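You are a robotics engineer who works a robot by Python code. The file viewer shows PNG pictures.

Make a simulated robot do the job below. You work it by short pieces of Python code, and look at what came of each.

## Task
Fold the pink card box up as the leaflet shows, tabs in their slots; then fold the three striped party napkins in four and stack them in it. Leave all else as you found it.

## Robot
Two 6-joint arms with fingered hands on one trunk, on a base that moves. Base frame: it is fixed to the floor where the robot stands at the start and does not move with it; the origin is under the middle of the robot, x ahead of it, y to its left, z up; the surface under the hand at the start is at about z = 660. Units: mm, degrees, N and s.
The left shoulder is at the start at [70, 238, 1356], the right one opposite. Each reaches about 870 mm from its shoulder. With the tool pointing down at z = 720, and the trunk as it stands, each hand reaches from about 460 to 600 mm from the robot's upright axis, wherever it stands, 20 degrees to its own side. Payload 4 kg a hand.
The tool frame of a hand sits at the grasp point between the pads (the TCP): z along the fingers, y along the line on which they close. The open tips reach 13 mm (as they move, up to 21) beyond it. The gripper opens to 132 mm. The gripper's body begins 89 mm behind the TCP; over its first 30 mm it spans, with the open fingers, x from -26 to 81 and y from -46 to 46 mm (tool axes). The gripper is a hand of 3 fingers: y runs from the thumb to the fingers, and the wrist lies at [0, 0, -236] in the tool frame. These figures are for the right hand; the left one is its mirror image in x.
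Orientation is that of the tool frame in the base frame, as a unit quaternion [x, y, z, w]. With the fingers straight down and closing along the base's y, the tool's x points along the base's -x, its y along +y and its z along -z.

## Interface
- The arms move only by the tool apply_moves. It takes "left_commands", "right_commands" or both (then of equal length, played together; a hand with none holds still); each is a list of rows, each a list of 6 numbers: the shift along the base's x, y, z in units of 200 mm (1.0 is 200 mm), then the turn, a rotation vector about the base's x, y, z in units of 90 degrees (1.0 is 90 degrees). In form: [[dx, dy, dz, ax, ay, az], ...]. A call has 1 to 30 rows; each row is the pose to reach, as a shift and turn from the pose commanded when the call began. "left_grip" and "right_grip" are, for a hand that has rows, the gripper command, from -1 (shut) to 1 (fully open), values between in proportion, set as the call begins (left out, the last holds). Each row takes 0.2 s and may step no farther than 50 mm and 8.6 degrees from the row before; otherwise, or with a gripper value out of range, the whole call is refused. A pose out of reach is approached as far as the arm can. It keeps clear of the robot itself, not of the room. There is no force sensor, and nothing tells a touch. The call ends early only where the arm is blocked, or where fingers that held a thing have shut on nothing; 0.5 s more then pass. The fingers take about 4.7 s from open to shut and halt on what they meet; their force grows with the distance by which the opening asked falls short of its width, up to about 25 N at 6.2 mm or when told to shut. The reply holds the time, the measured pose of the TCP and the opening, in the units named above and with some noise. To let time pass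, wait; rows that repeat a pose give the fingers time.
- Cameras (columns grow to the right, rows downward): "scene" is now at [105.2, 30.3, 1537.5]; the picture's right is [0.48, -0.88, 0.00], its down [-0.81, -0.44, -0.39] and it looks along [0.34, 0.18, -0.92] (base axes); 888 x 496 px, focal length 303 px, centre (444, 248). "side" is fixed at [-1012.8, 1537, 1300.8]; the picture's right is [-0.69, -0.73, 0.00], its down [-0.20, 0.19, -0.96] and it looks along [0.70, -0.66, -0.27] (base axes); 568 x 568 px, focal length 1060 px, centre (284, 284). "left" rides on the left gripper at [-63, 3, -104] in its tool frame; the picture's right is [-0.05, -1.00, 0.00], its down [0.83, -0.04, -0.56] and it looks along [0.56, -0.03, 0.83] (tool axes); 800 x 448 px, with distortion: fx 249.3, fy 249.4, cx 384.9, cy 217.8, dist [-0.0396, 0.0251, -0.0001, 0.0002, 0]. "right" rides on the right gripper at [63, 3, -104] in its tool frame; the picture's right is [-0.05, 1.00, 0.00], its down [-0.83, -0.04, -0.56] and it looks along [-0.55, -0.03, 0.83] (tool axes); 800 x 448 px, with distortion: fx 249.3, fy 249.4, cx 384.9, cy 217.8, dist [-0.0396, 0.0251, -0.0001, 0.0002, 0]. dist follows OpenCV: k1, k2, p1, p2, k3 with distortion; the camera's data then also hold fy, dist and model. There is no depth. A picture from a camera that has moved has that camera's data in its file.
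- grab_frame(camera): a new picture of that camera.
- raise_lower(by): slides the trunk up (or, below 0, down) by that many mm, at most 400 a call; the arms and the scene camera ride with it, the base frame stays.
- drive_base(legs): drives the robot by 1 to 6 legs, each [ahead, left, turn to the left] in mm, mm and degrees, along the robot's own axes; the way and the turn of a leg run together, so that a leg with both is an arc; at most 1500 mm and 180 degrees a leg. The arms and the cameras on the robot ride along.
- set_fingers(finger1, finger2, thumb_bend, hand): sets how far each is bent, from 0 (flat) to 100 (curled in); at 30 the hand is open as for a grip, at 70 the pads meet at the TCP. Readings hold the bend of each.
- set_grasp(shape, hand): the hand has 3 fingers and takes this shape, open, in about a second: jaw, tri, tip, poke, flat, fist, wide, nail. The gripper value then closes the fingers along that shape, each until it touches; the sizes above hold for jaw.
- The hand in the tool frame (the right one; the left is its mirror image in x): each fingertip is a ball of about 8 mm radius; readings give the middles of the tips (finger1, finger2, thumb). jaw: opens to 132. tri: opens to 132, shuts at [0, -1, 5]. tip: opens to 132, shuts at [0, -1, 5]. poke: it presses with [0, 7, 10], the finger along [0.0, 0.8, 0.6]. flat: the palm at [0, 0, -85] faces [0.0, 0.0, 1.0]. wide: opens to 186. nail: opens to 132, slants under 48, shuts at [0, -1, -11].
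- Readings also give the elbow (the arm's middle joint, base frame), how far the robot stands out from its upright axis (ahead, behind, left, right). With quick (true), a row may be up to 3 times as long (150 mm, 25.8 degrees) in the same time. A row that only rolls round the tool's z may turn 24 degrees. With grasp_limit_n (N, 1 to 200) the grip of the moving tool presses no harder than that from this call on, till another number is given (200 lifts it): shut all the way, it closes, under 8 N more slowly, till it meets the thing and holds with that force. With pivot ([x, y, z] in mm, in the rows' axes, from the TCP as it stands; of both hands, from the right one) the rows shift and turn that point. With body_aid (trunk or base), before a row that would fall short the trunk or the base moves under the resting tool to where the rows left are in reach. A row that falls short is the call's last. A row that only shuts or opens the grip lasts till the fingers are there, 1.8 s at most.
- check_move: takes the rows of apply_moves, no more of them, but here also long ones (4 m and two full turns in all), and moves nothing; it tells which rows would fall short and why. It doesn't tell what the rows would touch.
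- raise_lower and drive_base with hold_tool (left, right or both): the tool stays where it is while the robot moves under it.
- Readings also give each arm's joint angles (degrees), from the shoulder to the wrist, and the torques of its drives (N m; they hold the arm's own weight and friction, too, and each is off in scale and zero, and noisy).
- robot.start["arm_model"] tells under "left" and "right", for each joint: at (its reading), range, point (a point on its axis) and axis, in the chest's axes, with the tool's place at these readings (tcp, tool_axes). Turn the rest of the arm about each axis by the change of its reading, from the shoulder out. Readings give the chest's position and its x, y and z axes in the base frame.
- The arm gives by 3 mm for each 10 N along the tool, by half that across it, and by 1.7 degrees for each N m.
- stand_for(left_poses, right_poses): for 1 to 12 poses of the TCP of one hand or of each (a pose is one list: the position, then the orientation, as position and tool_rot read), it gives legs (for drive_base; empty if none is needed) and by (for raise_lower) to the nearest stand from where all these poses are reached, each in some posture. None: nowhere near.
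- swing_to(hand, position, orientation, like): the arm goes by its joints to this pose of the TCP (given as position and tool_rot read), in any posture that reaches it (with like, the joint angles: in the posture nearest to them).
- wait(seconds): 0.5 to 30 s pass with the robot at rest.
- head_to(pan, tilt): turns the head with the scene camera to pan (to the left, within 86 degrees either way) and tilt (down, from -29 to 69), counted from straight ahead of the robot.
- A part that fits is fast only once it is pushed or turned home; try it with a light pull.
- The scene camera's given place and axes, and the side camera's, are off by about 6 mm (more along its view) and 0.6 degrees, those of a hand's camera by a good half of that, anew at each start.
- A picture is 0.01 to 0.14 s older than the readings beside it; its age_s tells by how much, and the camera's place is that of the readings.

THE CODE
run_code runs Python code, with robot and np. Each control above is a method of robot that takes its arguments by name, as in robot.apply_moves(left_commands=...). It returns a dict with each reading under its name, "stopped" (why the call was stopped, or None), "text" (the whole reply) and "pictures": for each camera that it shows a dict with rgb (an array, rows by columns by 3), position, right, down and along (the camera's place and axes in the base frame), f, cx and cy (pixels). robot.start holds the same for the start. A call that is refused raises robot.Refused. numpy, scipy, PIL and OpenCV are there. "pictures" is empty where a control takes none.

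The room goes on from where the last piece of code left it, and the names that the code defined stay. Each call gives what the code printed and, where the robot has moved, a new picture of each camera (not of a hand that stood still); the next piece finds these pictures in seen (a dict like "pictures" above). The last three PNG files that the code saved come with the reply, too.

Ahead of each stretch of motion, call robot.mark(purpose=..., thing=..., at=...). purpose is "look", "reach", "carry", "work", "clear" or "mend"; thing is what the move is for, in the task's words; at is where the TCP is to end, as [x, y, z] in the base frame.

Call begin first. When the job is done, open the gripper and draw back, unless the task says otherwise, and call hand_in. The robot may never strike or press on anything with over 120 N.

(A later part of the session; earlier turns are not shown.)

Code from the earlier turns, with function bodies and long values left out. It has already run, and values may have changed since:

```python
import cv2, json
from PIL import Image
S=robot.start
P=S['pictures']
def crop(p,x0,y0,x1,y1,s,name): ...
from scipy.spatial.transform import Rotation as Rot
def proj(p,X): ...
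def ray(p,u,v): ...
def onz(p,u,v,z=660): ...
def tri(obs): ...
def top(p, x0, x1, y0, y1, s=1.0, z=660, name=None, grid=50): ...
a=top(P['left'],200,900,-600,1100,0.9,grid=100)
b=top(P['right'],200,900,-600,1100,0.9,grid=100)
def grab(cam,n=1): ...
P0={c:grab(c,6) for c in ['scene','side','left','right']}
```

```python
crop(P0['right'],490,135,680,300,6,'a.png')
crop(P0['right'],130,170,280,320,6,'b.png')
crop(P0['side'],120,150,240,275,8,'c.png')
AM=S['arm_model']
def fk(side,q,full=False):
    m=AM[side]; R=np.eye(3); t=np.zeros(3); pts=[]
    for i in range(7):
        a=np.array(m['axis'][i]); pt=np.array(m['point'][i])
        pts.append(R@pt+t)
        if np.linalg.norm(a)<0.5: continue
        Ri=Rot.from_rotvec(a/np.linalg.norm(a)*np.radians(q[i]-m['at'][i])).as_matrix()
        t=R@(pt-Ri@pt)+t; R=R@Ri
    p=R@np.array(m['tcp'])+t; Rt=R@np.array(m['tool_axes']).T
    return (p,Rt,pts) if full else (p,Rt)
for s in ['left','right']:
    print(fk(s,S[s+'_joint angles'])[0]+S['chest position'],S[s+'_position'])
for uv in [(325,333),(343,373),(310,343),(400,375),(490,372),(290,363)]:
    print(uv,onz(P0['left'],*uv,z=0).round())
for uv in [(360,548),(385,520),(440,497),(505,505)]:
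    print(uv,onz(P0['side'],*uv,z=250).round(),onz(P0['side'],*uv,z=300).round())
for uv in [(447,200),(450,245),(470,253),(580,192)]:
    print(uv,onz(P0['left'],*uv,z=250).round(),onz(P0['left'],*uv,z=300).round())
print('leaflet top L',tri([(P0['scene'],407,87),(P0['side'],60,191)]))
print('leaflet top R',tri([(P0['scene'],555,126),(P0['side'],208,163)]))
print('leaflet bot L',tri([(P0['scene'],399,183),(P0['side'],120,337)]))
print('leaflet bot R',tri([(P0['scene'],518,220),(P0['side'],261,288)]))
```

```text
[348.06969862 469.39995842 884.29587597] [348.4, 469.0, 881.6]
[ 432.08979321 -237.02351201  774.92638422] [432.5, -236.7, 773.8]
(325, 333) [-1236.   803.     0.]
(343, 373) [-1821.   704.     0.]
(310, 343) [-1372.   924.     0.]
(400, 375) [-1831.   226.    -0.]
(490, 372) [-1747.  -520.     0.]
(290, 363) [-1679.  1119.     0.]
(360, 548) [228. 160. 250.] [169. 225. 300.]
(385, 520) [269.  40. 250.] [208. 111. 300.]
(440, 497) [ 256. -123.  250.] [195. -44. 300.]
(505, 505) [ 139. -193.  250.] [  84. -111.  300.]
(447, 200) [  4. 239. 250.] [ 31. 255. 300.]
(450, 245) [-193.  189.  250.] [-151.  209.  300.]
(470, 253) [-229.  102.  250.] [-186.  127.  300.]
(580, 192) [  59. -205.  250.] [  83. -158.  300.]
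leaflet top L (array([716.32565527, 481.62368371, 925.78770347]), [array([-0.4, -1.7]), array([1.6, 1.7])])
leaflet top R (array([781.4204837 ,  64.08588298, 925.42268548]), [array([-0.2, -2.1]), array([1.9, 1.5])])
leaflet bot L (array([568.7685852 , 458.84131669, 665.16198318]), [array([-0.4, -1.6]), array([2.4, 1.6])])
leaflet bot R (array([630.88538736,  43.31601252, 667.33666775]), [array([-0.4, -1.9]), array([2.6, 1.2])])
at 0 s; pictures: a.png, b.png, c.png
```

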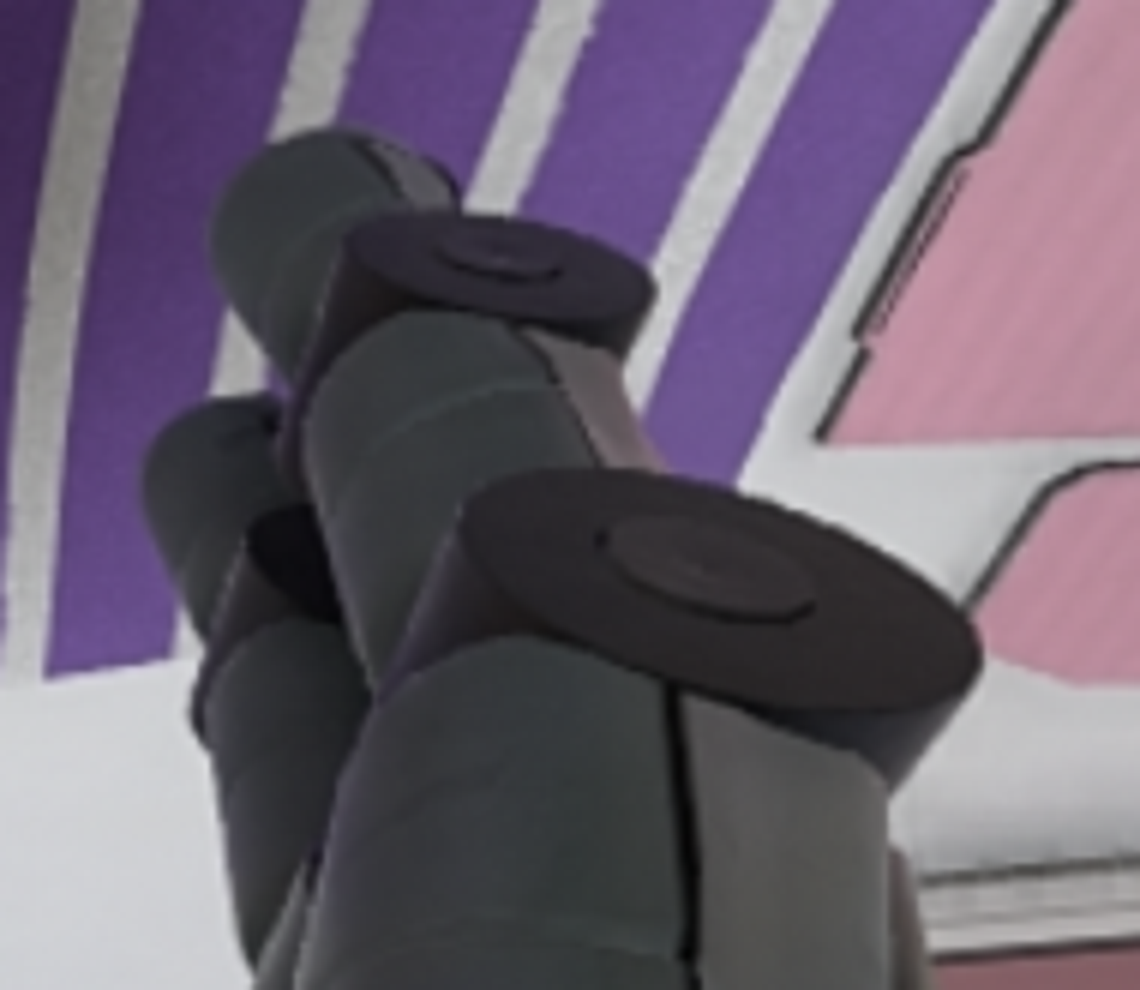

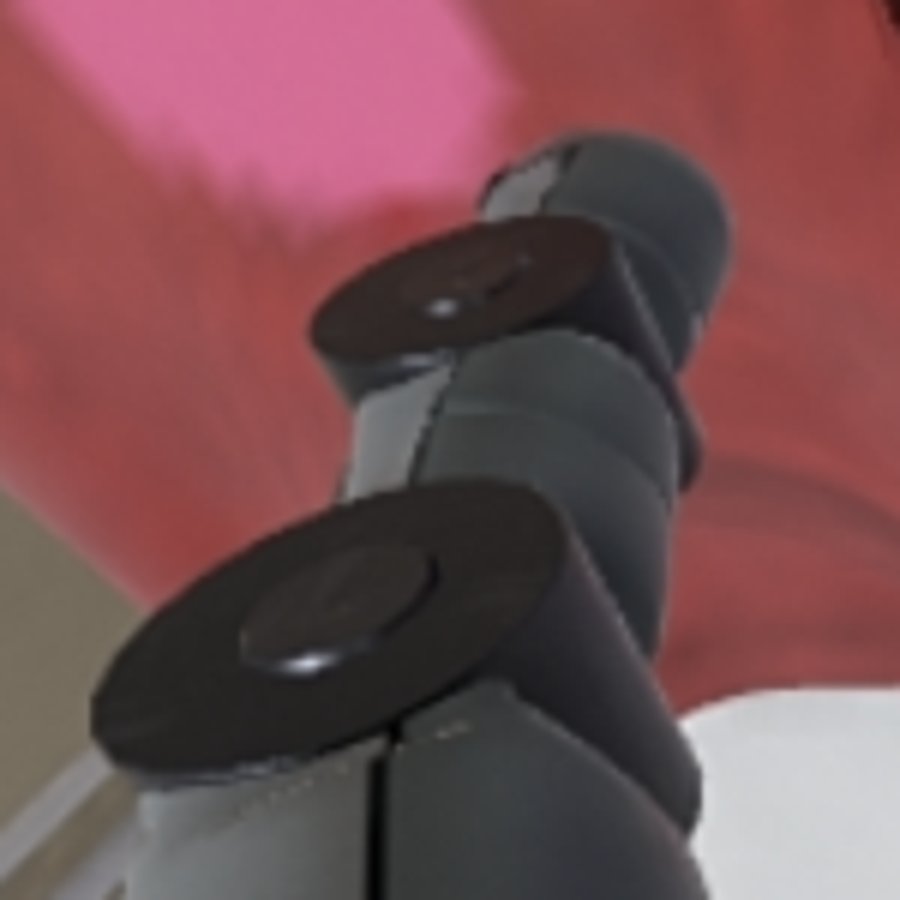

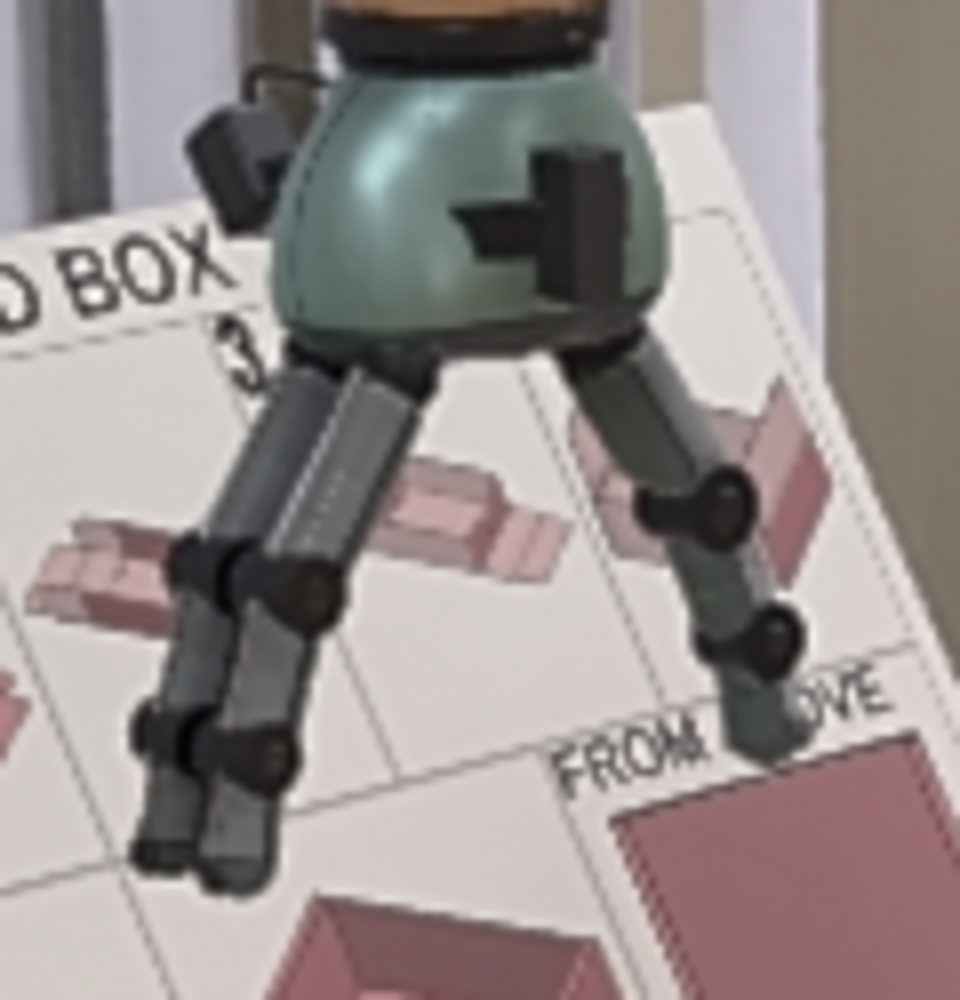

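```python
from scipy.optimize import least_squares
IDX=[0,1,3,4,5,6]
def ik(side,p,R,q0=None,multi=False):
    m=AM[side]; rg=np.array(m['range'])[IDX]
    def f(x):
        q=np.zeros(7); q[IDX]=x; pp,RR=fk(side,q)
        return np.r_[pp-p,Rot.from_matrix(RR@R.T).as_rotvec()*300]
    starts=[np.array(q0)[IDX]] if q0 is not None else []
    if multi or q0 is None:
        starts+=[np.array([20,5,70,0,-80,j]) for j in (-120,0,120)]
    best=None
    for x0 in starts:
        r=least_squares(f,np.clip(x0,rg[:,0]+.01,rg[:,1]-.01),bounds=(rg[:,0],rg[:,1]),max_nfev=40)
        e=np.linalg.norm(r.fun)
        if best is None or e<best[0]-0.3: best=(e,r.x)
        if e<0.3 and not multi: break
    q=np.zeros(7); q[IDX]=best[1]
    return best[0],q
def ori(ydir_deg,tilt=(0,0)):
    # fingers down, tool y along azimuth ydir_deg; then wrist leaned by tilt=(toward +x, toward +y) degrees
    a=np.radians(ydir_deg); y=np.array([np.cos(a),np.sin(a),0]); z=np.array([0,0,-1.]); R=np.stack([np.cross(y,z),y,z],1)
    return Rot.from_rotvec(np.radians([-tilt[1],tilt[0],0])).as_matrix()@R
for D in (440,480):
  for zc in (1356,1256,1156):
    print('D',D,'chest',zc)
    for nm,side,p,R in [('near','right',[D-120,-85,665],ori(0,(-15,0))),('nearup','right',[D-30,-85,715],ori(0,(-15,0))),('far','right',[D+125,-85,665],ori(0,(12,0))),('far0','right',[D+125,-85,665],ori(0,(0,0))),
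        ('hold','left',[D,55,675],ori(0,(0,25))),('end','right',[D,-205,665],ori(90,(0,-15))),('endin','right',[D,-90,690],ori(90,(0,-5)))]:
        e,q=ik(side,np.array(p)-[0,0,zc],R); print('  ',nm,round(e,1),q.round())
```

```text
D 440 chest 1356
   near 0.0 [-20. -22.   0.  81. -26. -47.   5.]
   nearup 0.0 [ -8. -23.   0.  81. -25. -59.   4.]
   far 76.4 [ 43. -12.   0.  11.  -7. -59.  13.]
   far0 45.6 [ 41. -13.   0.  11. -12. -49.  16.]
   hold 0.0 [ 14.  -9.   0.  49.  19. -64.  -6.]
   end 0.0 [ 12.   3.   0.  54.  19. -67. -98.]
   endin 0.0 [ 11. -15.   0.  59. -10. -70. -84.]
D 440 chest 1256
   near 39.4 [-26. -23.   0. 103. -15. -63.  -8.]
   nearup 34.8 [-10. -23.   0. 101. -18. -76.  -5.]
   far 27.0 [ 51. -13.   0.  11.  -6. -71.  14.]
   far0 0.0 [ 39. -15.   0.  30. -12. -70.  13.]
   hold 0.0 [  6. -11.   0.  79.  14. -84.  -0.]
   end 0.0 [  5.   4.   0.  82.  19. -87. -91.]
   endin 0.0 [  5. -19.   0.  84. -14. -89. -88.]
D 440 chest 1156
   near 70.7 [-26. -23.   0. 122. -10. -83. -13.]
   nearup 61.0 [ -6. -23.   0. 116. -15. -96.  -9.]
   far 0.0 [ 46. -15.   0.  35.  -8. -95.  12.]
   far0 0.0 [ 31. -18.   0.  61. -15. -93.   9.]
   hold 0.0 [   5.  -15.    0.   97.   10. -102.    3.]
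   end 0.0 [   5.    5.    0.  100.   21. -104.  -85.]
   endin 9.4 [   7.  -23.    0.   99.  -18. -106.  -92.]
D 480 chest 1356
   near 0.0 [-13. -21.   0.  75. -25. -49.   7.]
   nearup 0.0 [ -1. -20.   0.  74. -23. -59.   7.]
   far 101.6 [ 45. -12.   0.  11.  -7. -58.  12.]
   far0 70.9 [ 43. -12.   0.  11. -11. -48.  15.]
   hold 0.0 [ 26.  -8.   0.  31.  21. -58.  -8.]
   end 0.0 [  23.    3.    0.   38.   20.  -63. -100.]
   endin 0.0 [ 21. -13.   0.  45.  -8. -66. -82.]
D 480 chest 1256
   near 30.8 [-18. -23.   0.  98. -18. -65.  -5.]
   nearup 22.5 [ -3. -23.   0.  94. -20. -77.  -2.]
   far 53.6 [ 52. -13.   0.  11.  -6. -70.  13.]
   far0 19.4 [ 51. -13.   0.  11. -10. -60.  15.]
   hold 0.0 [ 14. -10.   0.  69.  15. -82.   0.]
   end 0.0 [ 13.   4.   0.  72.  18. -85. -92.]
   endin 0.0 [ 13. -17.   0.  74. -12. -88. -86.]
D 480 chest 1156
   near 62.2 [-18. -23.   0. 117. -13. -85. -11.]
   nearup 48.8 [  1. -23.   0. 108. -17. -96.  -7.]
   far 16.5 [ 60. -14.   0.  11.  -4. -82.  13.]
   far0 0.0 [ 43. -16.   0.  43. -11. -87.  11.]
   hold 0.0 [  12.  -13.    0.   88.   12. -100.    5.]
   end 0.0 [  12.    5.    0.   91.   20. -103.  -87.]
   endin 0.0 [  14.  -22.    0.   91.  -17. -104.  -89.]
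at 0 s; pictures: none, as the robot has not moved
```

```python
for D in (445,):
 for off in (30,60,90):
  for zc in (1280,1240,1200,1160):
    out=[]
    for nm,side,p,R in [('near','left',[D-125,off+65,668],ori(0,(-15,0))),('nearup','left',[D-30,off+65,715],ori(0,(-15,0))),('far','left',[D+128,off+65,668],ori(0,(12,0))),
        ('hold','right',[D,off-55,675],ori(0,(0,-30))),('end','left',[D,off+205,665],ori(-90,(0,15))),('endin','left',[D,off+90,690],ori(-90,(0,5)))]:
        e,q=ik(side,np.array(p)-[0,0,zc],R); out.append('%s %.0f (j2 %.0f j4 %.0f j6 %.0f)'%(nm,e,q[1],q[3],q[5]))
    print(D,off,zc,' | '.join(out))
```

```text
445 30 1280 near 23 (j2 -23 j4 100 j6 -60) | nearup 17 (j2 -23 j4 97 j6 -72) | far 40 (j2 -12 j4 11 j6 -68) | hold 0 (j2 -12 j4 69 j6 -77) | end 0 (j2 8 j4 74 j6 -82) | endin 0 (j2 -14 j4 80 j6 -86)
445 30 1240 near 38 (j2 -23 j4 108 j6 -67) | nearup 30 (j2 -23 j4 104 j6 -80) | far 22 (j2 -12 j4 11 j6 -73) | hold 0 (j2 -13 j4 78 j6 -85) | end 0 (j2 9 j4 83 j6 -89) | endin 0 (j2 -15 j4 88 j6 -93)
445 30 1200 near 51 (j2 -23 j4 116 j6 -74) | nearup 41 (j2 -23 j4 110 j6 -87) | far 6 (j2 -13 j4 11 j6 -78) | hold 0 (j2 -15 j4 87 j6 -92) | end 0 (j2 10 j4 91 j6 -96) | endin 0 (j2 -17 j4 94 j6 -100)
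445 30 1160 near 62 (j2 -23 j4 123 j6 -83) | nearup 50 (j2 -23 j4 115 j6 -95) | far 0 (j2 -14 j4 31 j6 -93) | hold 0 (j2 -17 j4 93 j6 -98) | end 0 (j2 11 j4 97 j6 -102) | endin 0 (j2 -19 j4 100 j6 -107)
445 60 1280 near 2 (j2 -23 j4 103 j6 -60) | nearup 0 (j2 -22 j4 100 j6 -73) | far 35 (j2 -9 j4 11 j6 -69) | hold 0 (j2 -15 j4 67 j6 -75) | end 0 (j2 12 j4 73 j6 -82) | endin 0 (j2 -10 j4 81 j6 -87)
445 60 1240 near 16 (j2 -23 j4 111 j6 -67) | nearup 9 (j2 -23 j4 106 j6 -80) | far 18 (j2 -10 j4 11 j6 -74) | hold 0 (j2 -17 j4 76 j6 -83) | end 0 (j2 13 j4 82 j6 -89) | endin 0 (j2 -11 j4 89 j6 -94)
445 60 1200 near 29 (j2 -23 j4 118 j6 -75) | nearup 19 (j2 -23 j4 112 j6 -87) | far 2 (j2 -10 j4 11 j6 -79) | hold 0 (j2 -19 j4 85 j6 -90) | end 0 (j2 15 j4 89 j6 -95) | endin 0 (j2 -12 j4 96 j6 -101)
445 60 1160 near 40 (j2 -23 j4 125 j6 -82) | nearup 29 (j2 -23 j4 118 j6 -95) | far 0 (j2 -11 j4 36 j6 -95) | hold 0 (j2 -22 j4 92 j6 -97) | end 0 (j2 16 j4 96 j6 -101) | endin 0 (j2 -13 j4 101 j6 -108)
445 90 1280 near 0 (j2 -18 j4 104 j6 -62) | nearup 0 (j2 -16 j4 101 j6 -75) | far 32 (j2 -7 j4 11 j6 -69) | hold 0 (j2 -19 j4 64 j6 -73) | end 0 (j2 15 j4 71 j6 -81) | endin 0 (j2 -5 j4 82 j6 -88)
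445 90 1240 near 0 (j2 -21 j4 113 j6 -68) | nearup 0 (j2 -19 j4 108 j6 -81) | far 14 (j2 -7 j4 11 j6 -74) | hold 0 (j2 -21 j4 74 j6 -81) | end 0 (j2 17 j4 80 j6 -88) | endin 0 (j2 -6 j4 90 j6 -95)
445 90 1200 near 7 (j2 -23 j4 120 j6 -74) | nearup 0 (j2 -22 j4 115 j6 -87) | far 0 (j2 -7 j4 21 j6 -84) | hold 1 (j2 -23 j4 82 j6 -88) | end 0 (j2 19 j4 87 j6 -94) | endin 0 (j2 -7 j4 96 j6 -102)
445 90 1160 near 18 (j2 -23 j4 127 j6 -82) | nearup 7 (j2 -23 j4 120 j6 -95) | far 0 (j2 -8 j4 40 j6 -97) | hold 13 (j2 -23 j4 87 j6 -95) | end 0 (j2 21 j4 94 j6 -99) | endin 0 (j2 -7 j4 102 j6 -109)
at 0 s; pictures: none, as the robot has not moved
```

```python
robot.mark(purpose="reach",thing="pink card box",at=[305,670,882])
r=robot.drive_base(legs=[[-21,188,2.9]])
print(r['text'])
```

```text
clock: 2.0
left_position: [297.8, 672.8, 880.7]
left_tool_rot: [-0.024, 1.0, -0.002, -0.001]
left_width: 132.0
left_shape: jaw
left_bend: [30.0, 30.0, 30.0]
left_fingertips: [[-12.4, 74.0, 4.5], [12.0, 74.1, 5.3], [-0.3, -75.0, 3.8]]
left_joint angles: [-20.2, 61.3, 0.0, 105.8, 57.4, -78.0, 104.2]
left_joint torques: [5.77, 12.27, 0.48, 1.99, 0.04, -0.1, -0.05]
left_elbow: [-7.0, 706.0, 1201.0]
right_position: [416.9, -28.3, 774.6]
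right_tool_rot: [-0.024, 1.0, -0.002, 0.0]
right_width: 132.0
right_shape: jaw
right_bend: [30.0, 30.0, 30.0]
right_fingertips: [[11.8, 73.4, 4.8], [-11.6, 73.7, 4.0], [-0.2, -75.2, 3.6]]
right_joint angles: [2.7, -0.1, 0.0, 88.1, -0.1, -90.7, -89.9]
right_joint torques: [6.94, -0.04, 0.11, 5.76, -0.07, 0.0, -0.05]
right_elbow: [100.0, -46.0, 1037.0]
trunk travel left (down, up): [-801.0, 139.0]
robot x, y, heading: [-25.2, 184.9, 2.8]
stands out: [470.0, 240.0, 600.0, 320.0]
chest position: [-24.9, 189.1, 1355.2]
chest axes: [[0.9988, 0.0496, -0.0013], [-0.0496, 0.9988, -0.0027], [0.0011, 0.0028, 1.0]]
head pan, tilt: [28.5, 67.2]
at 2 s; pictures: scene, right, left, side
```

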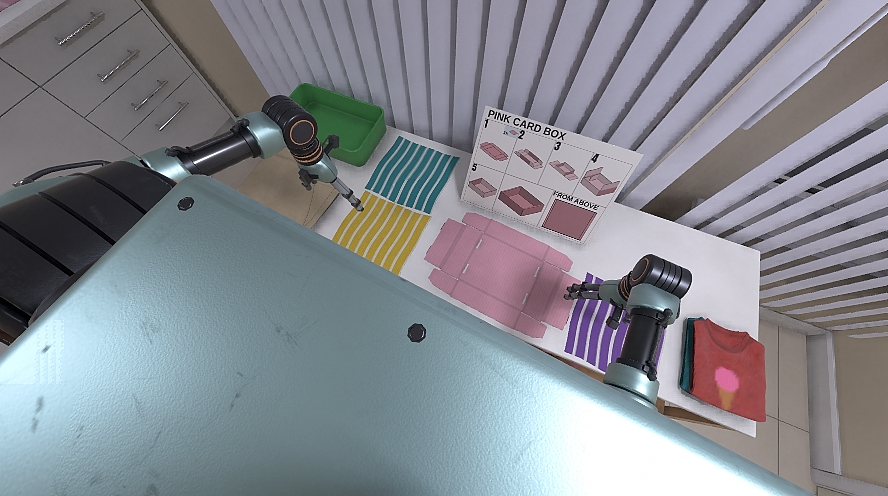

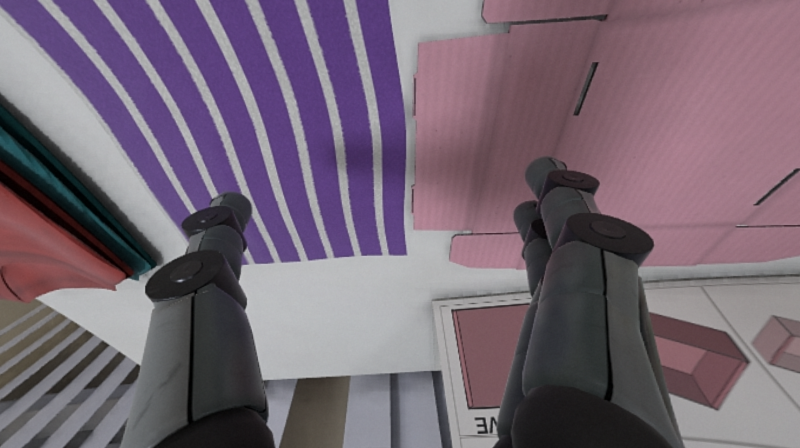

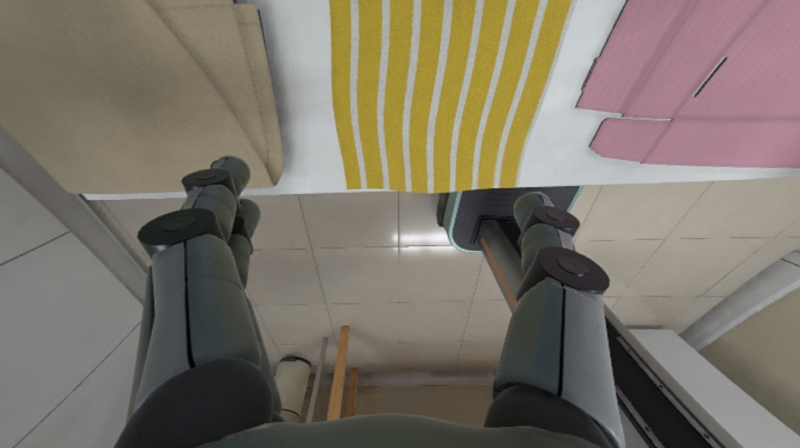

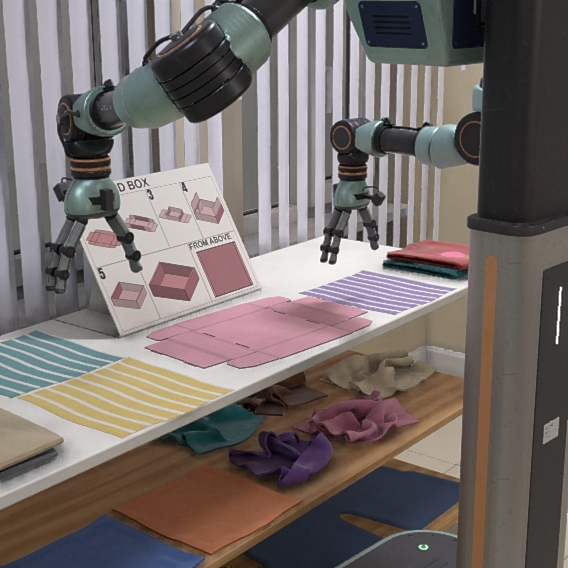

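```python
from scipy.spatial.transform import Slerp
P1={c:grab(c,4) for c in ['scene','left','right']}
top(P1['scene'],230,620,-30,490,3,z=662,name='a.png',grid=50)
top(P1['right'],230,620,-30,490,3,z=662,name='b.png',grid=50)
top(P1['left'],230,620,-30,490,3,z=662,name='c.png',grid=50)
last=r
def Q(q): return Rot.from_quat(q).as_matrix()
CMD={s:[np.array(r[s+'_position'],float),Q(r[s+'_tool_rot'])] for s in ('left','right')}
def sync(r,sides=('left','right')):
    for s in sides: CMD[s]=[np.array(r[s+'_position'],float),Q(r[s+'_tool_rot'])]
def ang(A,B): return np.degrees(np.linalg.norm(Rot.from_matrix(A@B.T).as_rotvec()))
def dense(start,vias,smooth=0):
    # polyline through poses -> dense samples, corners rounded over 'smooth' mm
    Ps=[start]+list(vias); out=[Ps[0]]
    for (p0,R0),(p1,R1) in zip(Ps[:-1],Ps[1:]):
        p0=np.array(p0,float);p1=np.array(p1,float)
        n=max(1,int(np.ceil(max(np.linalg.norm(p1-p0),ang(R1,R0)*5)/1.0)))
        rv=Rot.from_matrix(R1@R0.T).as_rotvec()
        for k in range(1,n+1): out.append((p0+(p1-p0)*k/n,Rot.from_rotvec(rv*k/n).as_matrix()@R0))
    if smooth:
        pp=np.array([o[0] for o in out]); N=len(pp); q=pp.copy()
        for i in range(N):
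            w=min(int(smooth),i,N-1-i); q[i]=pp[i-w:i+w+1].mean(0)
        out=[(q[i],out[i][1]) for i in range(N)]
    return out
def sample(d,n,ease=True):
    t=np.arange(1,n+1)/n
    if ease and n>3: t=0.55*t+0.45*(3*t*t-2*t**3)
    return [d[int(round(x*(len(d)-1)))] for x in t]
def rows_of(side,poses):
    p0,R0=CMD[side]
    return [list(np.r_[(np.array(p)-p0)/200,Rot.from_matrix(R@R0.T).as_rotvec()/(np.pi/2)]) for p,R in poses]
def show(r,sides=('left','right')):
    if r['stopped']: print('STOPPED',r['stopped']); print(r['text'])
    for s in sides:
        e=np.array(r[s+'_position'])-CMD[s][0]
        print(s,r[s+'_position'],'err',e.round(1),'%.1fdeg'%ang(Q(r[s+'_tool_rot']),CMD[s][1]),'w',r[s+'_width'],'q',r[s+'_joint angles'],'tq',r[s+'_joint torques'],'tips',r[s+'_fingertips'])
    print('chest',r['chest position'],'t',r['clock'])
def play(L=None,R=None,lg=None,rg=None,quiet=False,check=False,**kw):
    global last
    a={}
    if L is not None: a['left_commands']=rows_of('left',L)
    if R is not None: a['right_commands']=rows_of('right',R)
    if check:
        print(robot.check_move(**a)['text']); return
    if lg is not None: a['left_grip']=lg
    if rg is not None: a['right_grip']=rg
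    r=robot.apply_moves(**a,**kw); last=r
    if L is not None: CMD['left']=[np.array(L[-1][0],float),L[-1][1]]
    if R is not None: CMD['right']=[np.array(R[-1][0],float),R[-1][1]]
    if not quiet or r['stopped']: show(r,[s for s,x in (('left',L),('right',R)) if x is not None])
    return r
def move(L=None,R=None,step=34,n=None,smooth=25,ease=True,**kw):
    dl=dense(CMD['left'],L,smooth) if L is not None else None
    dr=dense(CMD['right'],R,smooth) if R is not None else None
    need=max([int(np.ceil((len(d)-1)/step)) for d in (dl,dr) if d is not None]+[1])
    n=max(n or 0,need)
    return play(sample(dl,n,ease) if dl else None,sample(dr,n,ease) if dr else None,**kw)
def gw(w): return float(np.clip(w/66-1,-1,1))
def chest_ik(side,p,R,q0=None,dz=0,multi=False):
    A=np.array(last['chest axes']).T; c=np.array(last['chest position'])+[0,0,dz]
    return ik(side,A.T@(np.array(p)-c),A.T@R,q0 if q0 is not None else last[side+'_joint angles'],multi)
```

```text
at 2 s; pictures: a.png, b.png, c.png
```

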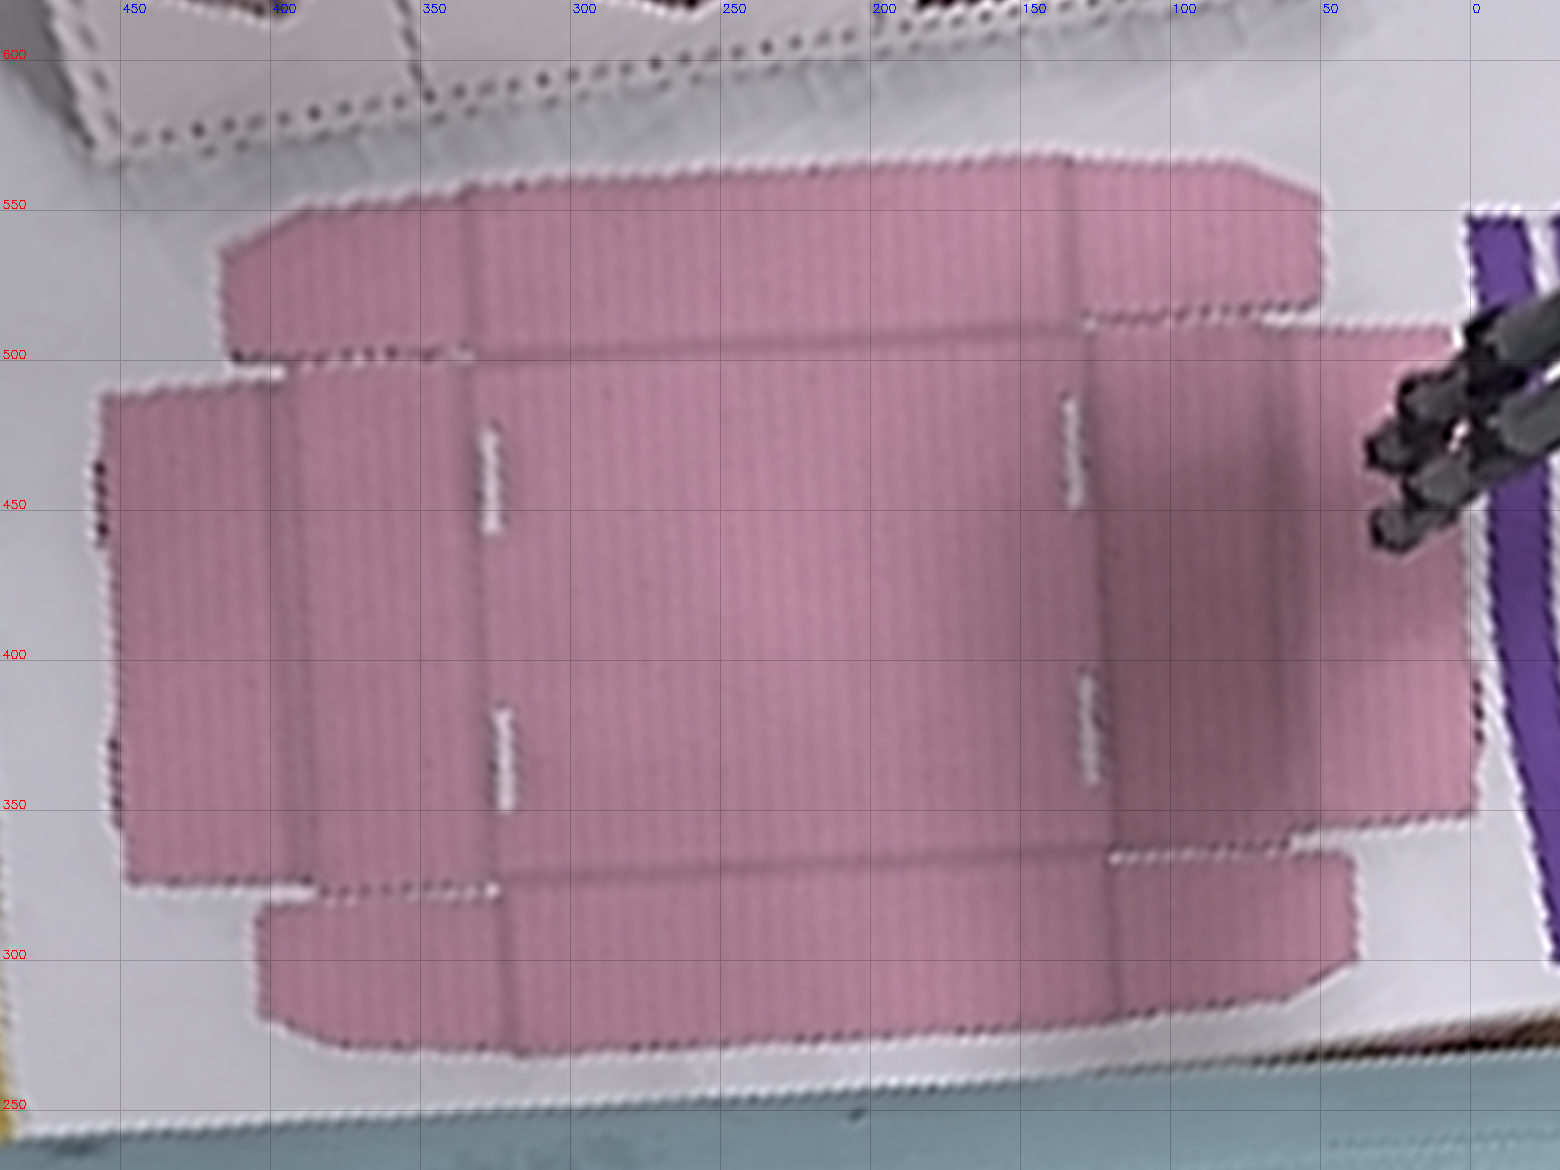

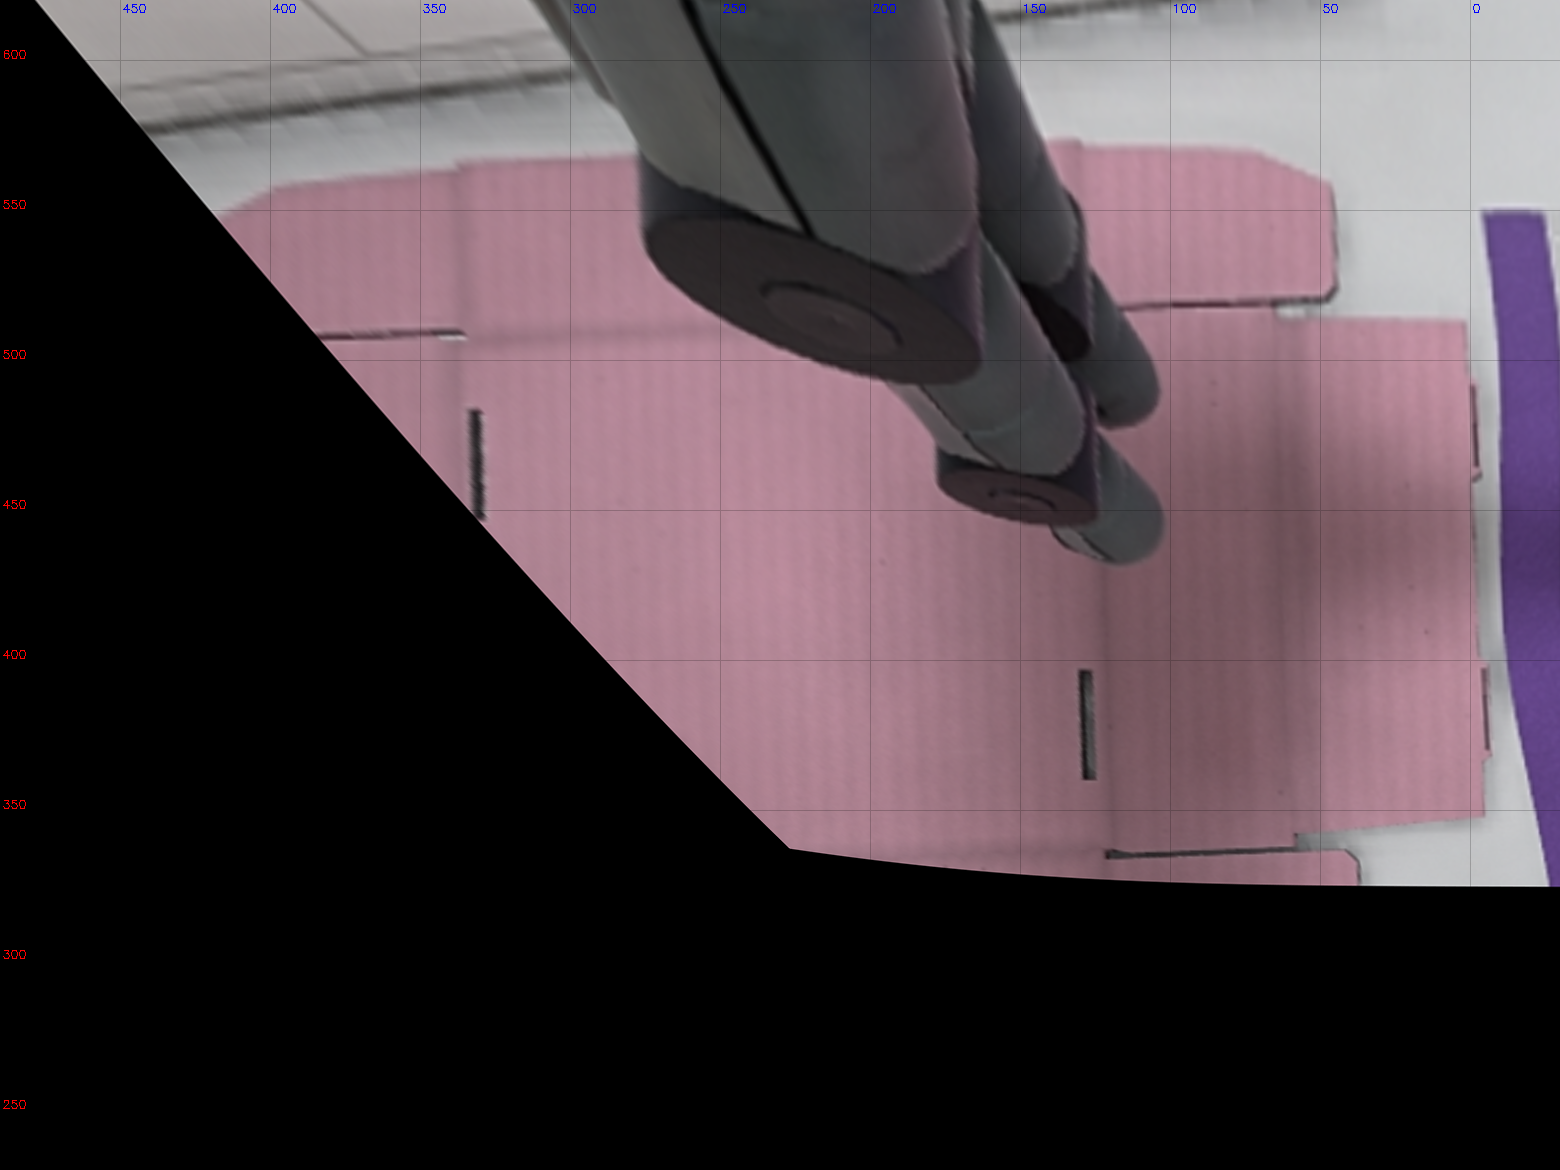

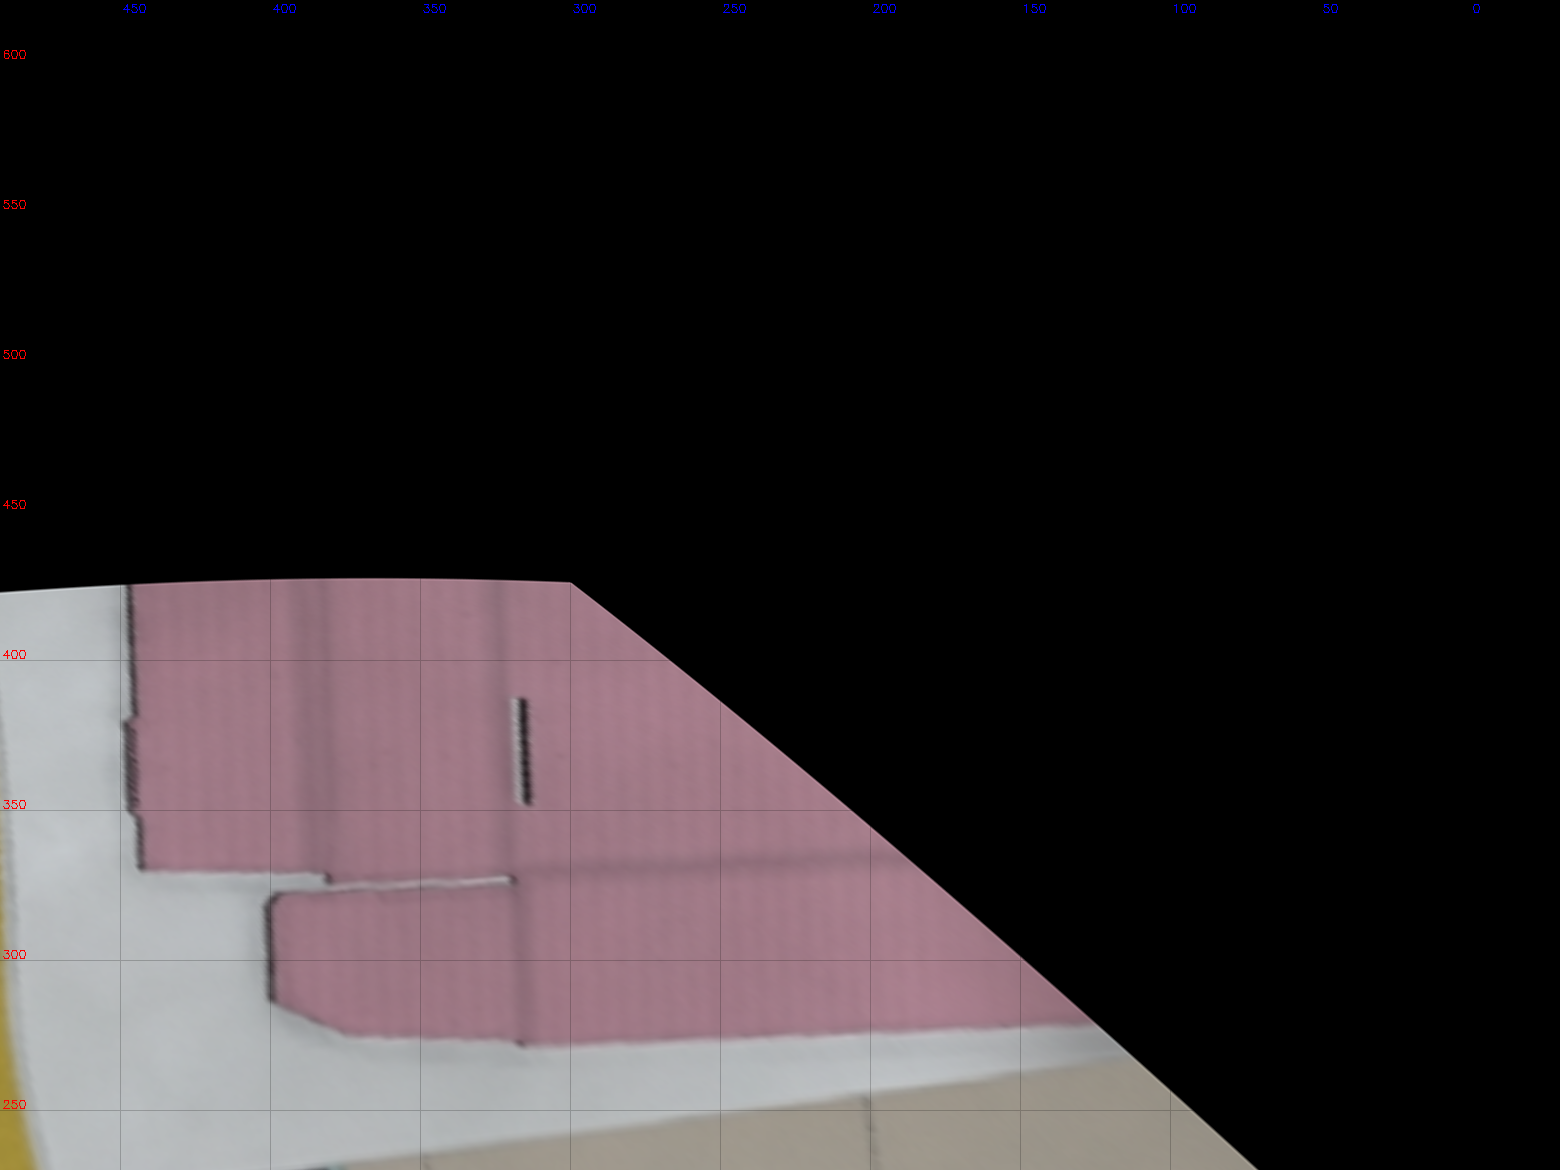

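```python
BOX=dict(c=np.array([421.5,226.]),th=2.7)
def Rz(a): return Rot.from_euler('z',a,degrees=True).as_matrix()
def B(u,v,z): return Rz(BOX['th'])@np.array([u,v,z],float)+np.r_[BOX['c'],0]
def toB(p): return Rz(-BOX['th'])@(np.array(p,float)-np.r_[BOX['c'],0])
def OB(az,tilt=(0,0)): return Rz(BOX['th'])@ori(az,tilt)
for dz in (0,-80,-160):
    print('dz',dz)
    for nm,side,p,R in [('hold160','right',B(0,-55,676),OB(160,(0,-28))),('hold150','right',B(0,-60,676),OB(150,(0,-25))),('near','left',B(-122,80,668),OB(0,(-15,5))),('nearup','left',B(-30,80,718),OB(0,(-15,5))),('far','left',B(125,75,668),OB(0,(12,0))),('far0','left',B(125,75,668),OB(0,(0,0)))]:
        e,q=chest_ik(side,p,R,dz=dz,multi=True); print('  ',nm,round(e,1),q.round())
Lp=[(B(-122,230,790),OB(25,(-10,4))),(B(-122,80,700),OB(0,(-15,5)))]
Rp=[(B(0,-100,740),OB(145,(0,-22))),(B(0,-55,692),OB(160,(0,-28)))]
move(L=Lp,R=Rp,check=True,smooth=50)
```

```text
dz 0
   hold160 0.0 [  17.   -9.    0.   44.   22.  -62. -168.]
   hold150 0.0 [  16.  -10.    0.   46.   18.  -62. -156.]
   near 0.0 [-20. -18.   0.  83. -13. -49.  -1.]
   nearup 0.0 [ -7. -18.   0.  83. -14. -61.   0.]
   far 78.0 [ 44. -11.   0.  11.  -7. -59.  12.]
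   far0 47.0 [ 42. -12.   0.  11. -11. -49.  15.]
dz -80
   hold160 0.0 [   8.  -11.    0.   71.   17.  -79. -161.]
   hold150 0.0 [   8.  -12.    0.   72.   13.  -80. -150.]
   near 8.3 [-25. -23.   0. 102. -13. -62.  -8.]
   nearup 4.0 [-10. -23.   0. 100. -16. -74.  -5.]
   far 38.1 [ 50. -12.   0.  11.  -6. -69.  13.]
   far0 4.1 [ 48. -13.   0.  11. -10. -60.  15.]
dz -160
   hold160 0.0 [   6.  -14.    0.   88.   14.  -93. -157.]
   hold150 0.0 [   6.  -15.    0.   89.   10.  -94. -147.]
   near 34.8 [-27. -23.   0. 117.  -9. -77. -13.]
   nearup 26.6 [ -8. -23.   0. 112. -13. -89.  -8.]
   far 5.2 [ 56. -13.   0.  11.  -5. -79.  13.]
   far0 0.0 [ 34. -16.   0.  50. -13. -86.  10.]
left hand would fall short: row 12, 13, 14, 15 (row 12: the arm would meet the robot's body; short by 16.0 mm and 2.0 degrees; no clear posture reaches the last pose from here; it does with the base -71.0 mm ahead and -71.0 to the left; it does with the tool turned by [-20.0, -22.0, -4.0] degrees about the base axes; with body_aid the robot looks for a place from which the rows are in reach)
left fingertips at the last pose, as now bent (base frame): [[368.0, 290.0, 718.0], [367.0, 314.0, 715.0], [224.0, 293.0, 679.0]]
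right fingertips at the last pose, as now bent (base frame): [[349.0, 180.0, 694.0], [357.0, 201.0, 705.0], [495.0, 152.0, 676.0]]
at 2 s; pictures: scene, side
```

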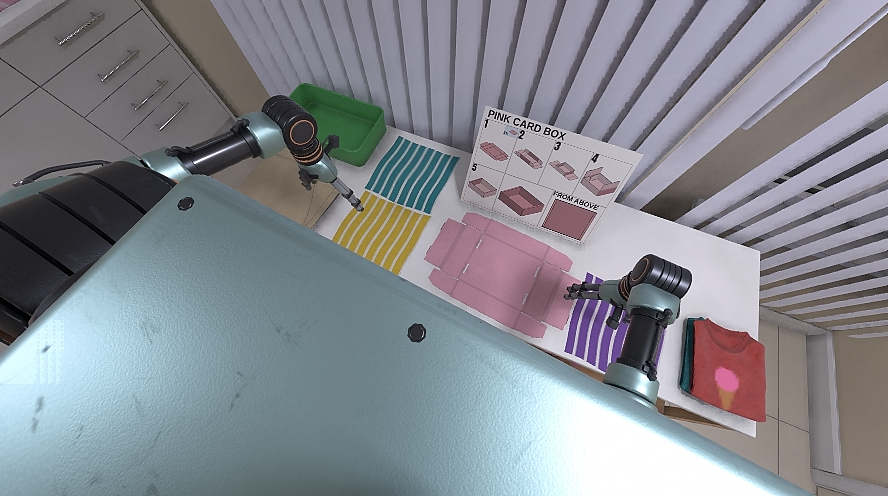

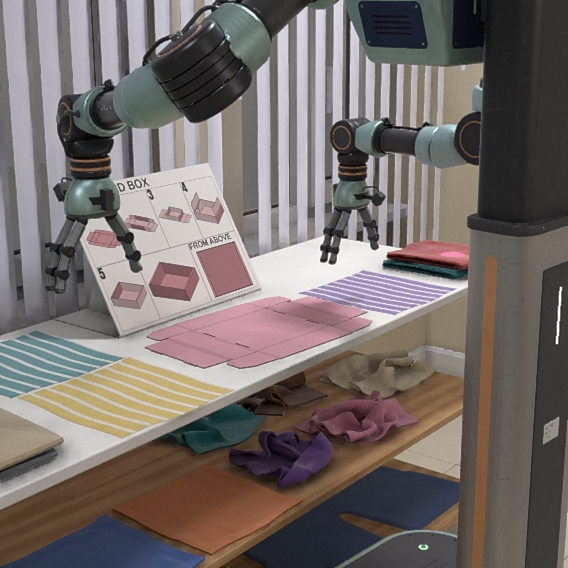

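```python
def chk(side,poses):
    t=robot.check_move(**{side+'_commands':rows_of(side,poses)})['text']
    return t.split('\n')[0]
for v,tx,ty in [(80,-15,15),(80,-15,20),(80,-15,25),(95,-15,12),(95,-15,16),(80,0,15),(80,0,10),(80,0,20)]:
    p,R=B(-122,v,668),OB(0,(tx,ty))
    e,q=chest_ik('left',p,R); print(v,tx,ty,q.round(),chk('left',[(B(-122,230,790),OB(25,(-10,10))),(p,R)])[:130])
for u,v,z,tx,ty in [(-30,80,718,-15,5),(-30,80,718,-15,12),(-30,80,718,-15,20),(0,60,676,0,5),(0,60,676,0,12),(0,100,690,0,0),(60,80,700,0,0)]:
    p,R=B(u,v,z),OB(0,(tx,ty))
    e,q=chest_ik('left',p,R); print(u,v,tx,ty,q.round(),chk('left',[(B(-60,230,790),OB(25,(-10,10))),(p,R)])[:130])
print(chk('right',Rp+[(B(0,-55,676),OB(160,(0,-28)))]))
```

```text
80 -15 15 [-19. -12.   0.  84.   6. -51.  -9.] left hand would fall short: row 2 (row 2: the arm would meet the robot's body; short by 36.0 mm and 5.0 degrees; the last pose is 
80 -15 20 [-19.  -9.   0.  83.  16. -51. -13.] every row is in reach
80 -15 25 [-18.  -6.   0.  81.  25. -52. -17.] every row is in reach
95 -15 12 [-20. -12.   0.  85.   3. -51.  -7.] left hand would fall short: row 2 (row 2: the arm would meet the robot's body; short by 30.0 mm and 4.0 degrees; the last pose is 
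95 -15 16 [-19.  -9.   0.  84.  10. -51. -10.] every row is in reach
80 0 15 [-10. -11.   0.  78.   4. -68.  -4.] left hand would fall short: row 2 (row 2: the arm would meet the robot's body; short by 18.0 mm and 2.0 degrees; the last pose is 
80 0 10 [-10. -14.   0.  78.  -4. -68.  -1.] left hand would fall short: row 2 (row 2: the arm would meet the robot's body; short by 50.0 mm and 7.0 degrees; the last pose is 
80 0 20 [ -9.  -8.   0.  77.  13. -68.  -6.] every row is in reach
-30 80 -15 5 [ -7. -18.   0.  83. -14. -61.   0.] left hand would fall short: row 2 (row 2: the arm would meet the robot's body; short by 66.0 mm and 11.0 degrees; no clear posture
-30 80 -15 12 [ -7. -14.   0.  84.  -1. -62.  -3.] left hand would fall short: row 2 (row 2: the arm would meet the robot's body; short by 40.0 mm and 6.0 degrees; the last pose is 
-30 80 -15 20 [ -7.  -9.   0.  83.  13. -62.  -7.] every row is in reach
0 60 0 5 [ 15. -15.   0.  50. -10. -66.   8.] left hand would fall short: row 2 (row 2: the arm would meet the robot's body; short by 73.0 mm and 9.0 degrees; no clear posture 
0 60 0 12 [ 14. -12.   0.  52.   0. -66.   3.] left hand would fall short: row 2 (row 2: the arm would meet the robot's body; short by 40.0 mm and 5.0 degrees; the last pose is 
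0 100 0 0 [ 12. -14.   0.  58. -14. -71.   8.] left hand would fall short: row 2 (row 2: the arm would meet the robot's body; short by 48.0 mm and 8.0 degrees; no clear posture 
60 80 0 0 [ 28. -14.   0.  35. -13. -65.  12.] left hand would fall short: row 2 (row 2: the arm would meet the robot's body; short by 70.0 mm and 10.0 degrees; no clear posture
every row is in reach
at 2 s; pictures: scene, side
```

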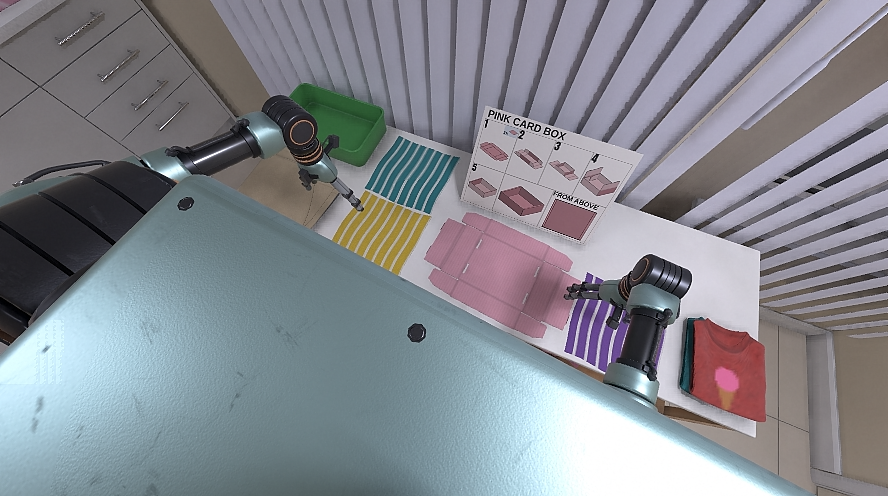

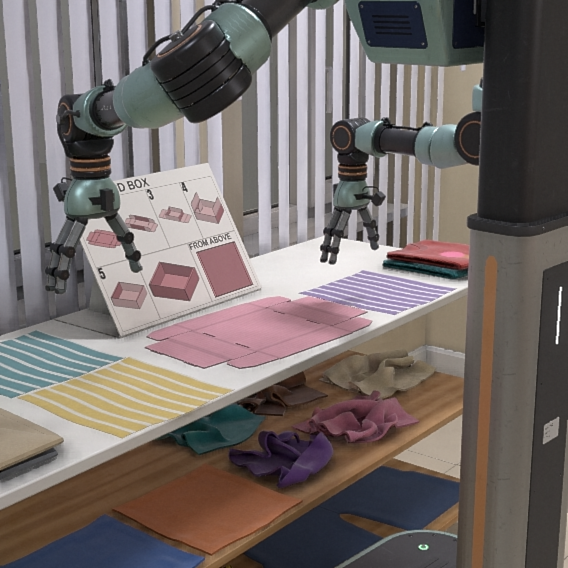

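```python
def chk2(side,p,R,dz=0,via=None):
    p=np.array(p)-[0,0,dz]
    s=1 if side=='left' else -1
    v=via or (p+[-20,70*s,40],R)
    e,q=chest_ik(side,p,R,multi=True)
    t=chk(side,[v,(p,R)])
    return '%.0f %s %s'%(e,q.round(),t[t.find('(row'):][:80] if 'short' in t else 'OK')
for dz in (-120,-180):
    for v,tx,ty in [(85,12,0),(85,12,8),(85,12,14),(85,0,8),(85,0,14)]:
        print(dz,'far',v,tx,ty,chk2('left',B(125,v,668),OB(0,(tx,ty)),dz))
    for v,tx,ty in [(85,0,14),(85,0,20)]:
        print(dz,'farup',v,tx,ty,chk2('left',B(30,v,718),OB(0,(tx,ty)),dz))
    for v,ty in [(-70,-28),(-80,-32),(-80,-38)]:
        print(dz,'hold',v,ty,chk2('right',B(0,v,676),OB(155,(0,ty)),dz))
```

```text
-120 far 85 12 0 19 [ 53. -12.   0.  11.  -5. -74.  12.] (row 2: the arm is stretched; short by 34.0 mm and 0.0 degrees; the last pose is
-120 far 85 12 8 15 [ 53.  -9.   0.  11.   4. -73.   6.] (row 2: the arm is stretched; short by 29.0 mm and 0.0 degrees; the last pose is
-120 far 85 12 14 14 [ 53.  -7.   0.  11.  11. -73.   2.] (row 2: the arm is stretched; short by 28.0 mm and 0.0 degrees; the last pose is
-120 far 85 0 8 0 [ 35. -10.   0.  43.  -1. -77.   6.] OK
-120 far 85 0 14 0 [ 34.  -8.   0.  43.   7. -77.   3.] OK
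-120 farup 85 0 14 0 [ 12. -12.   0.  86.   2. -97.   3.] (row 2: the arm would meet the robot's body; short by 23.0 mm and 0.0 degrees; t
-120 farup 85 0 20 0 [ 12.  -8.   0.  85.  12. -96.   3.] OK
-120 hold -70 -28 0 [   7.  -11.    0.   81.   18.  -87. -154.] (row 2: the arm would meet the robot's body; short by 6.0 mm and 0.0 degrees; th
-120 hold -80 -32 0 [   7.   -7.    0.   80.   25.  -87. -156.] OK
-120 hold -80 -38 0 [   7.   -4.    0.   78.   34.  -85. -158.] OK
-180 far 85 12 0 0 [ 51. -13.   0.  24.  -6. -88.  11.] OK
-180 far 85 12 8 0 [ 48. -10.   0.  31.   3. -90.   8.] OK
-180 far 85 12 14 0 [ 47.  -8.   0.  33.  10. -90.   5.] OK
-180 far 85 0 8 0 [ 32. -12.   0.  59.  -2. -90.   6.] OK
-180 far 85 0 14 0 [ 31.  -9.   0.  59.   6. -90.   5.] OK
-180 farup 85 0 14 0 [  13.  -14.    0.   94.    0. -107.    3.] (row 1: joint 5 at its end (1 is at the shoulder); short by 20.0 mm and 6.0 degr
-180 farup 85 0 20 0 [  13.  -10.    0.   94.   11. -107.    5.] OK
-180 hold -70 -28 0 [   6.  -13.    0.   92.   16.  -97. -151.] (row 2: the arm would meet the robot's body; short by 22.0 mm and 0.0 degrees; t
-180 hold -80 -32 0 [   6.   -8.    0.   92.   24.  -97. -151.] OK
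-180 hold -80 -38 0 [   6.   -5.    0.   90.   34.  -94. -151.] OK
at 2 s; pictures: scene, side
```

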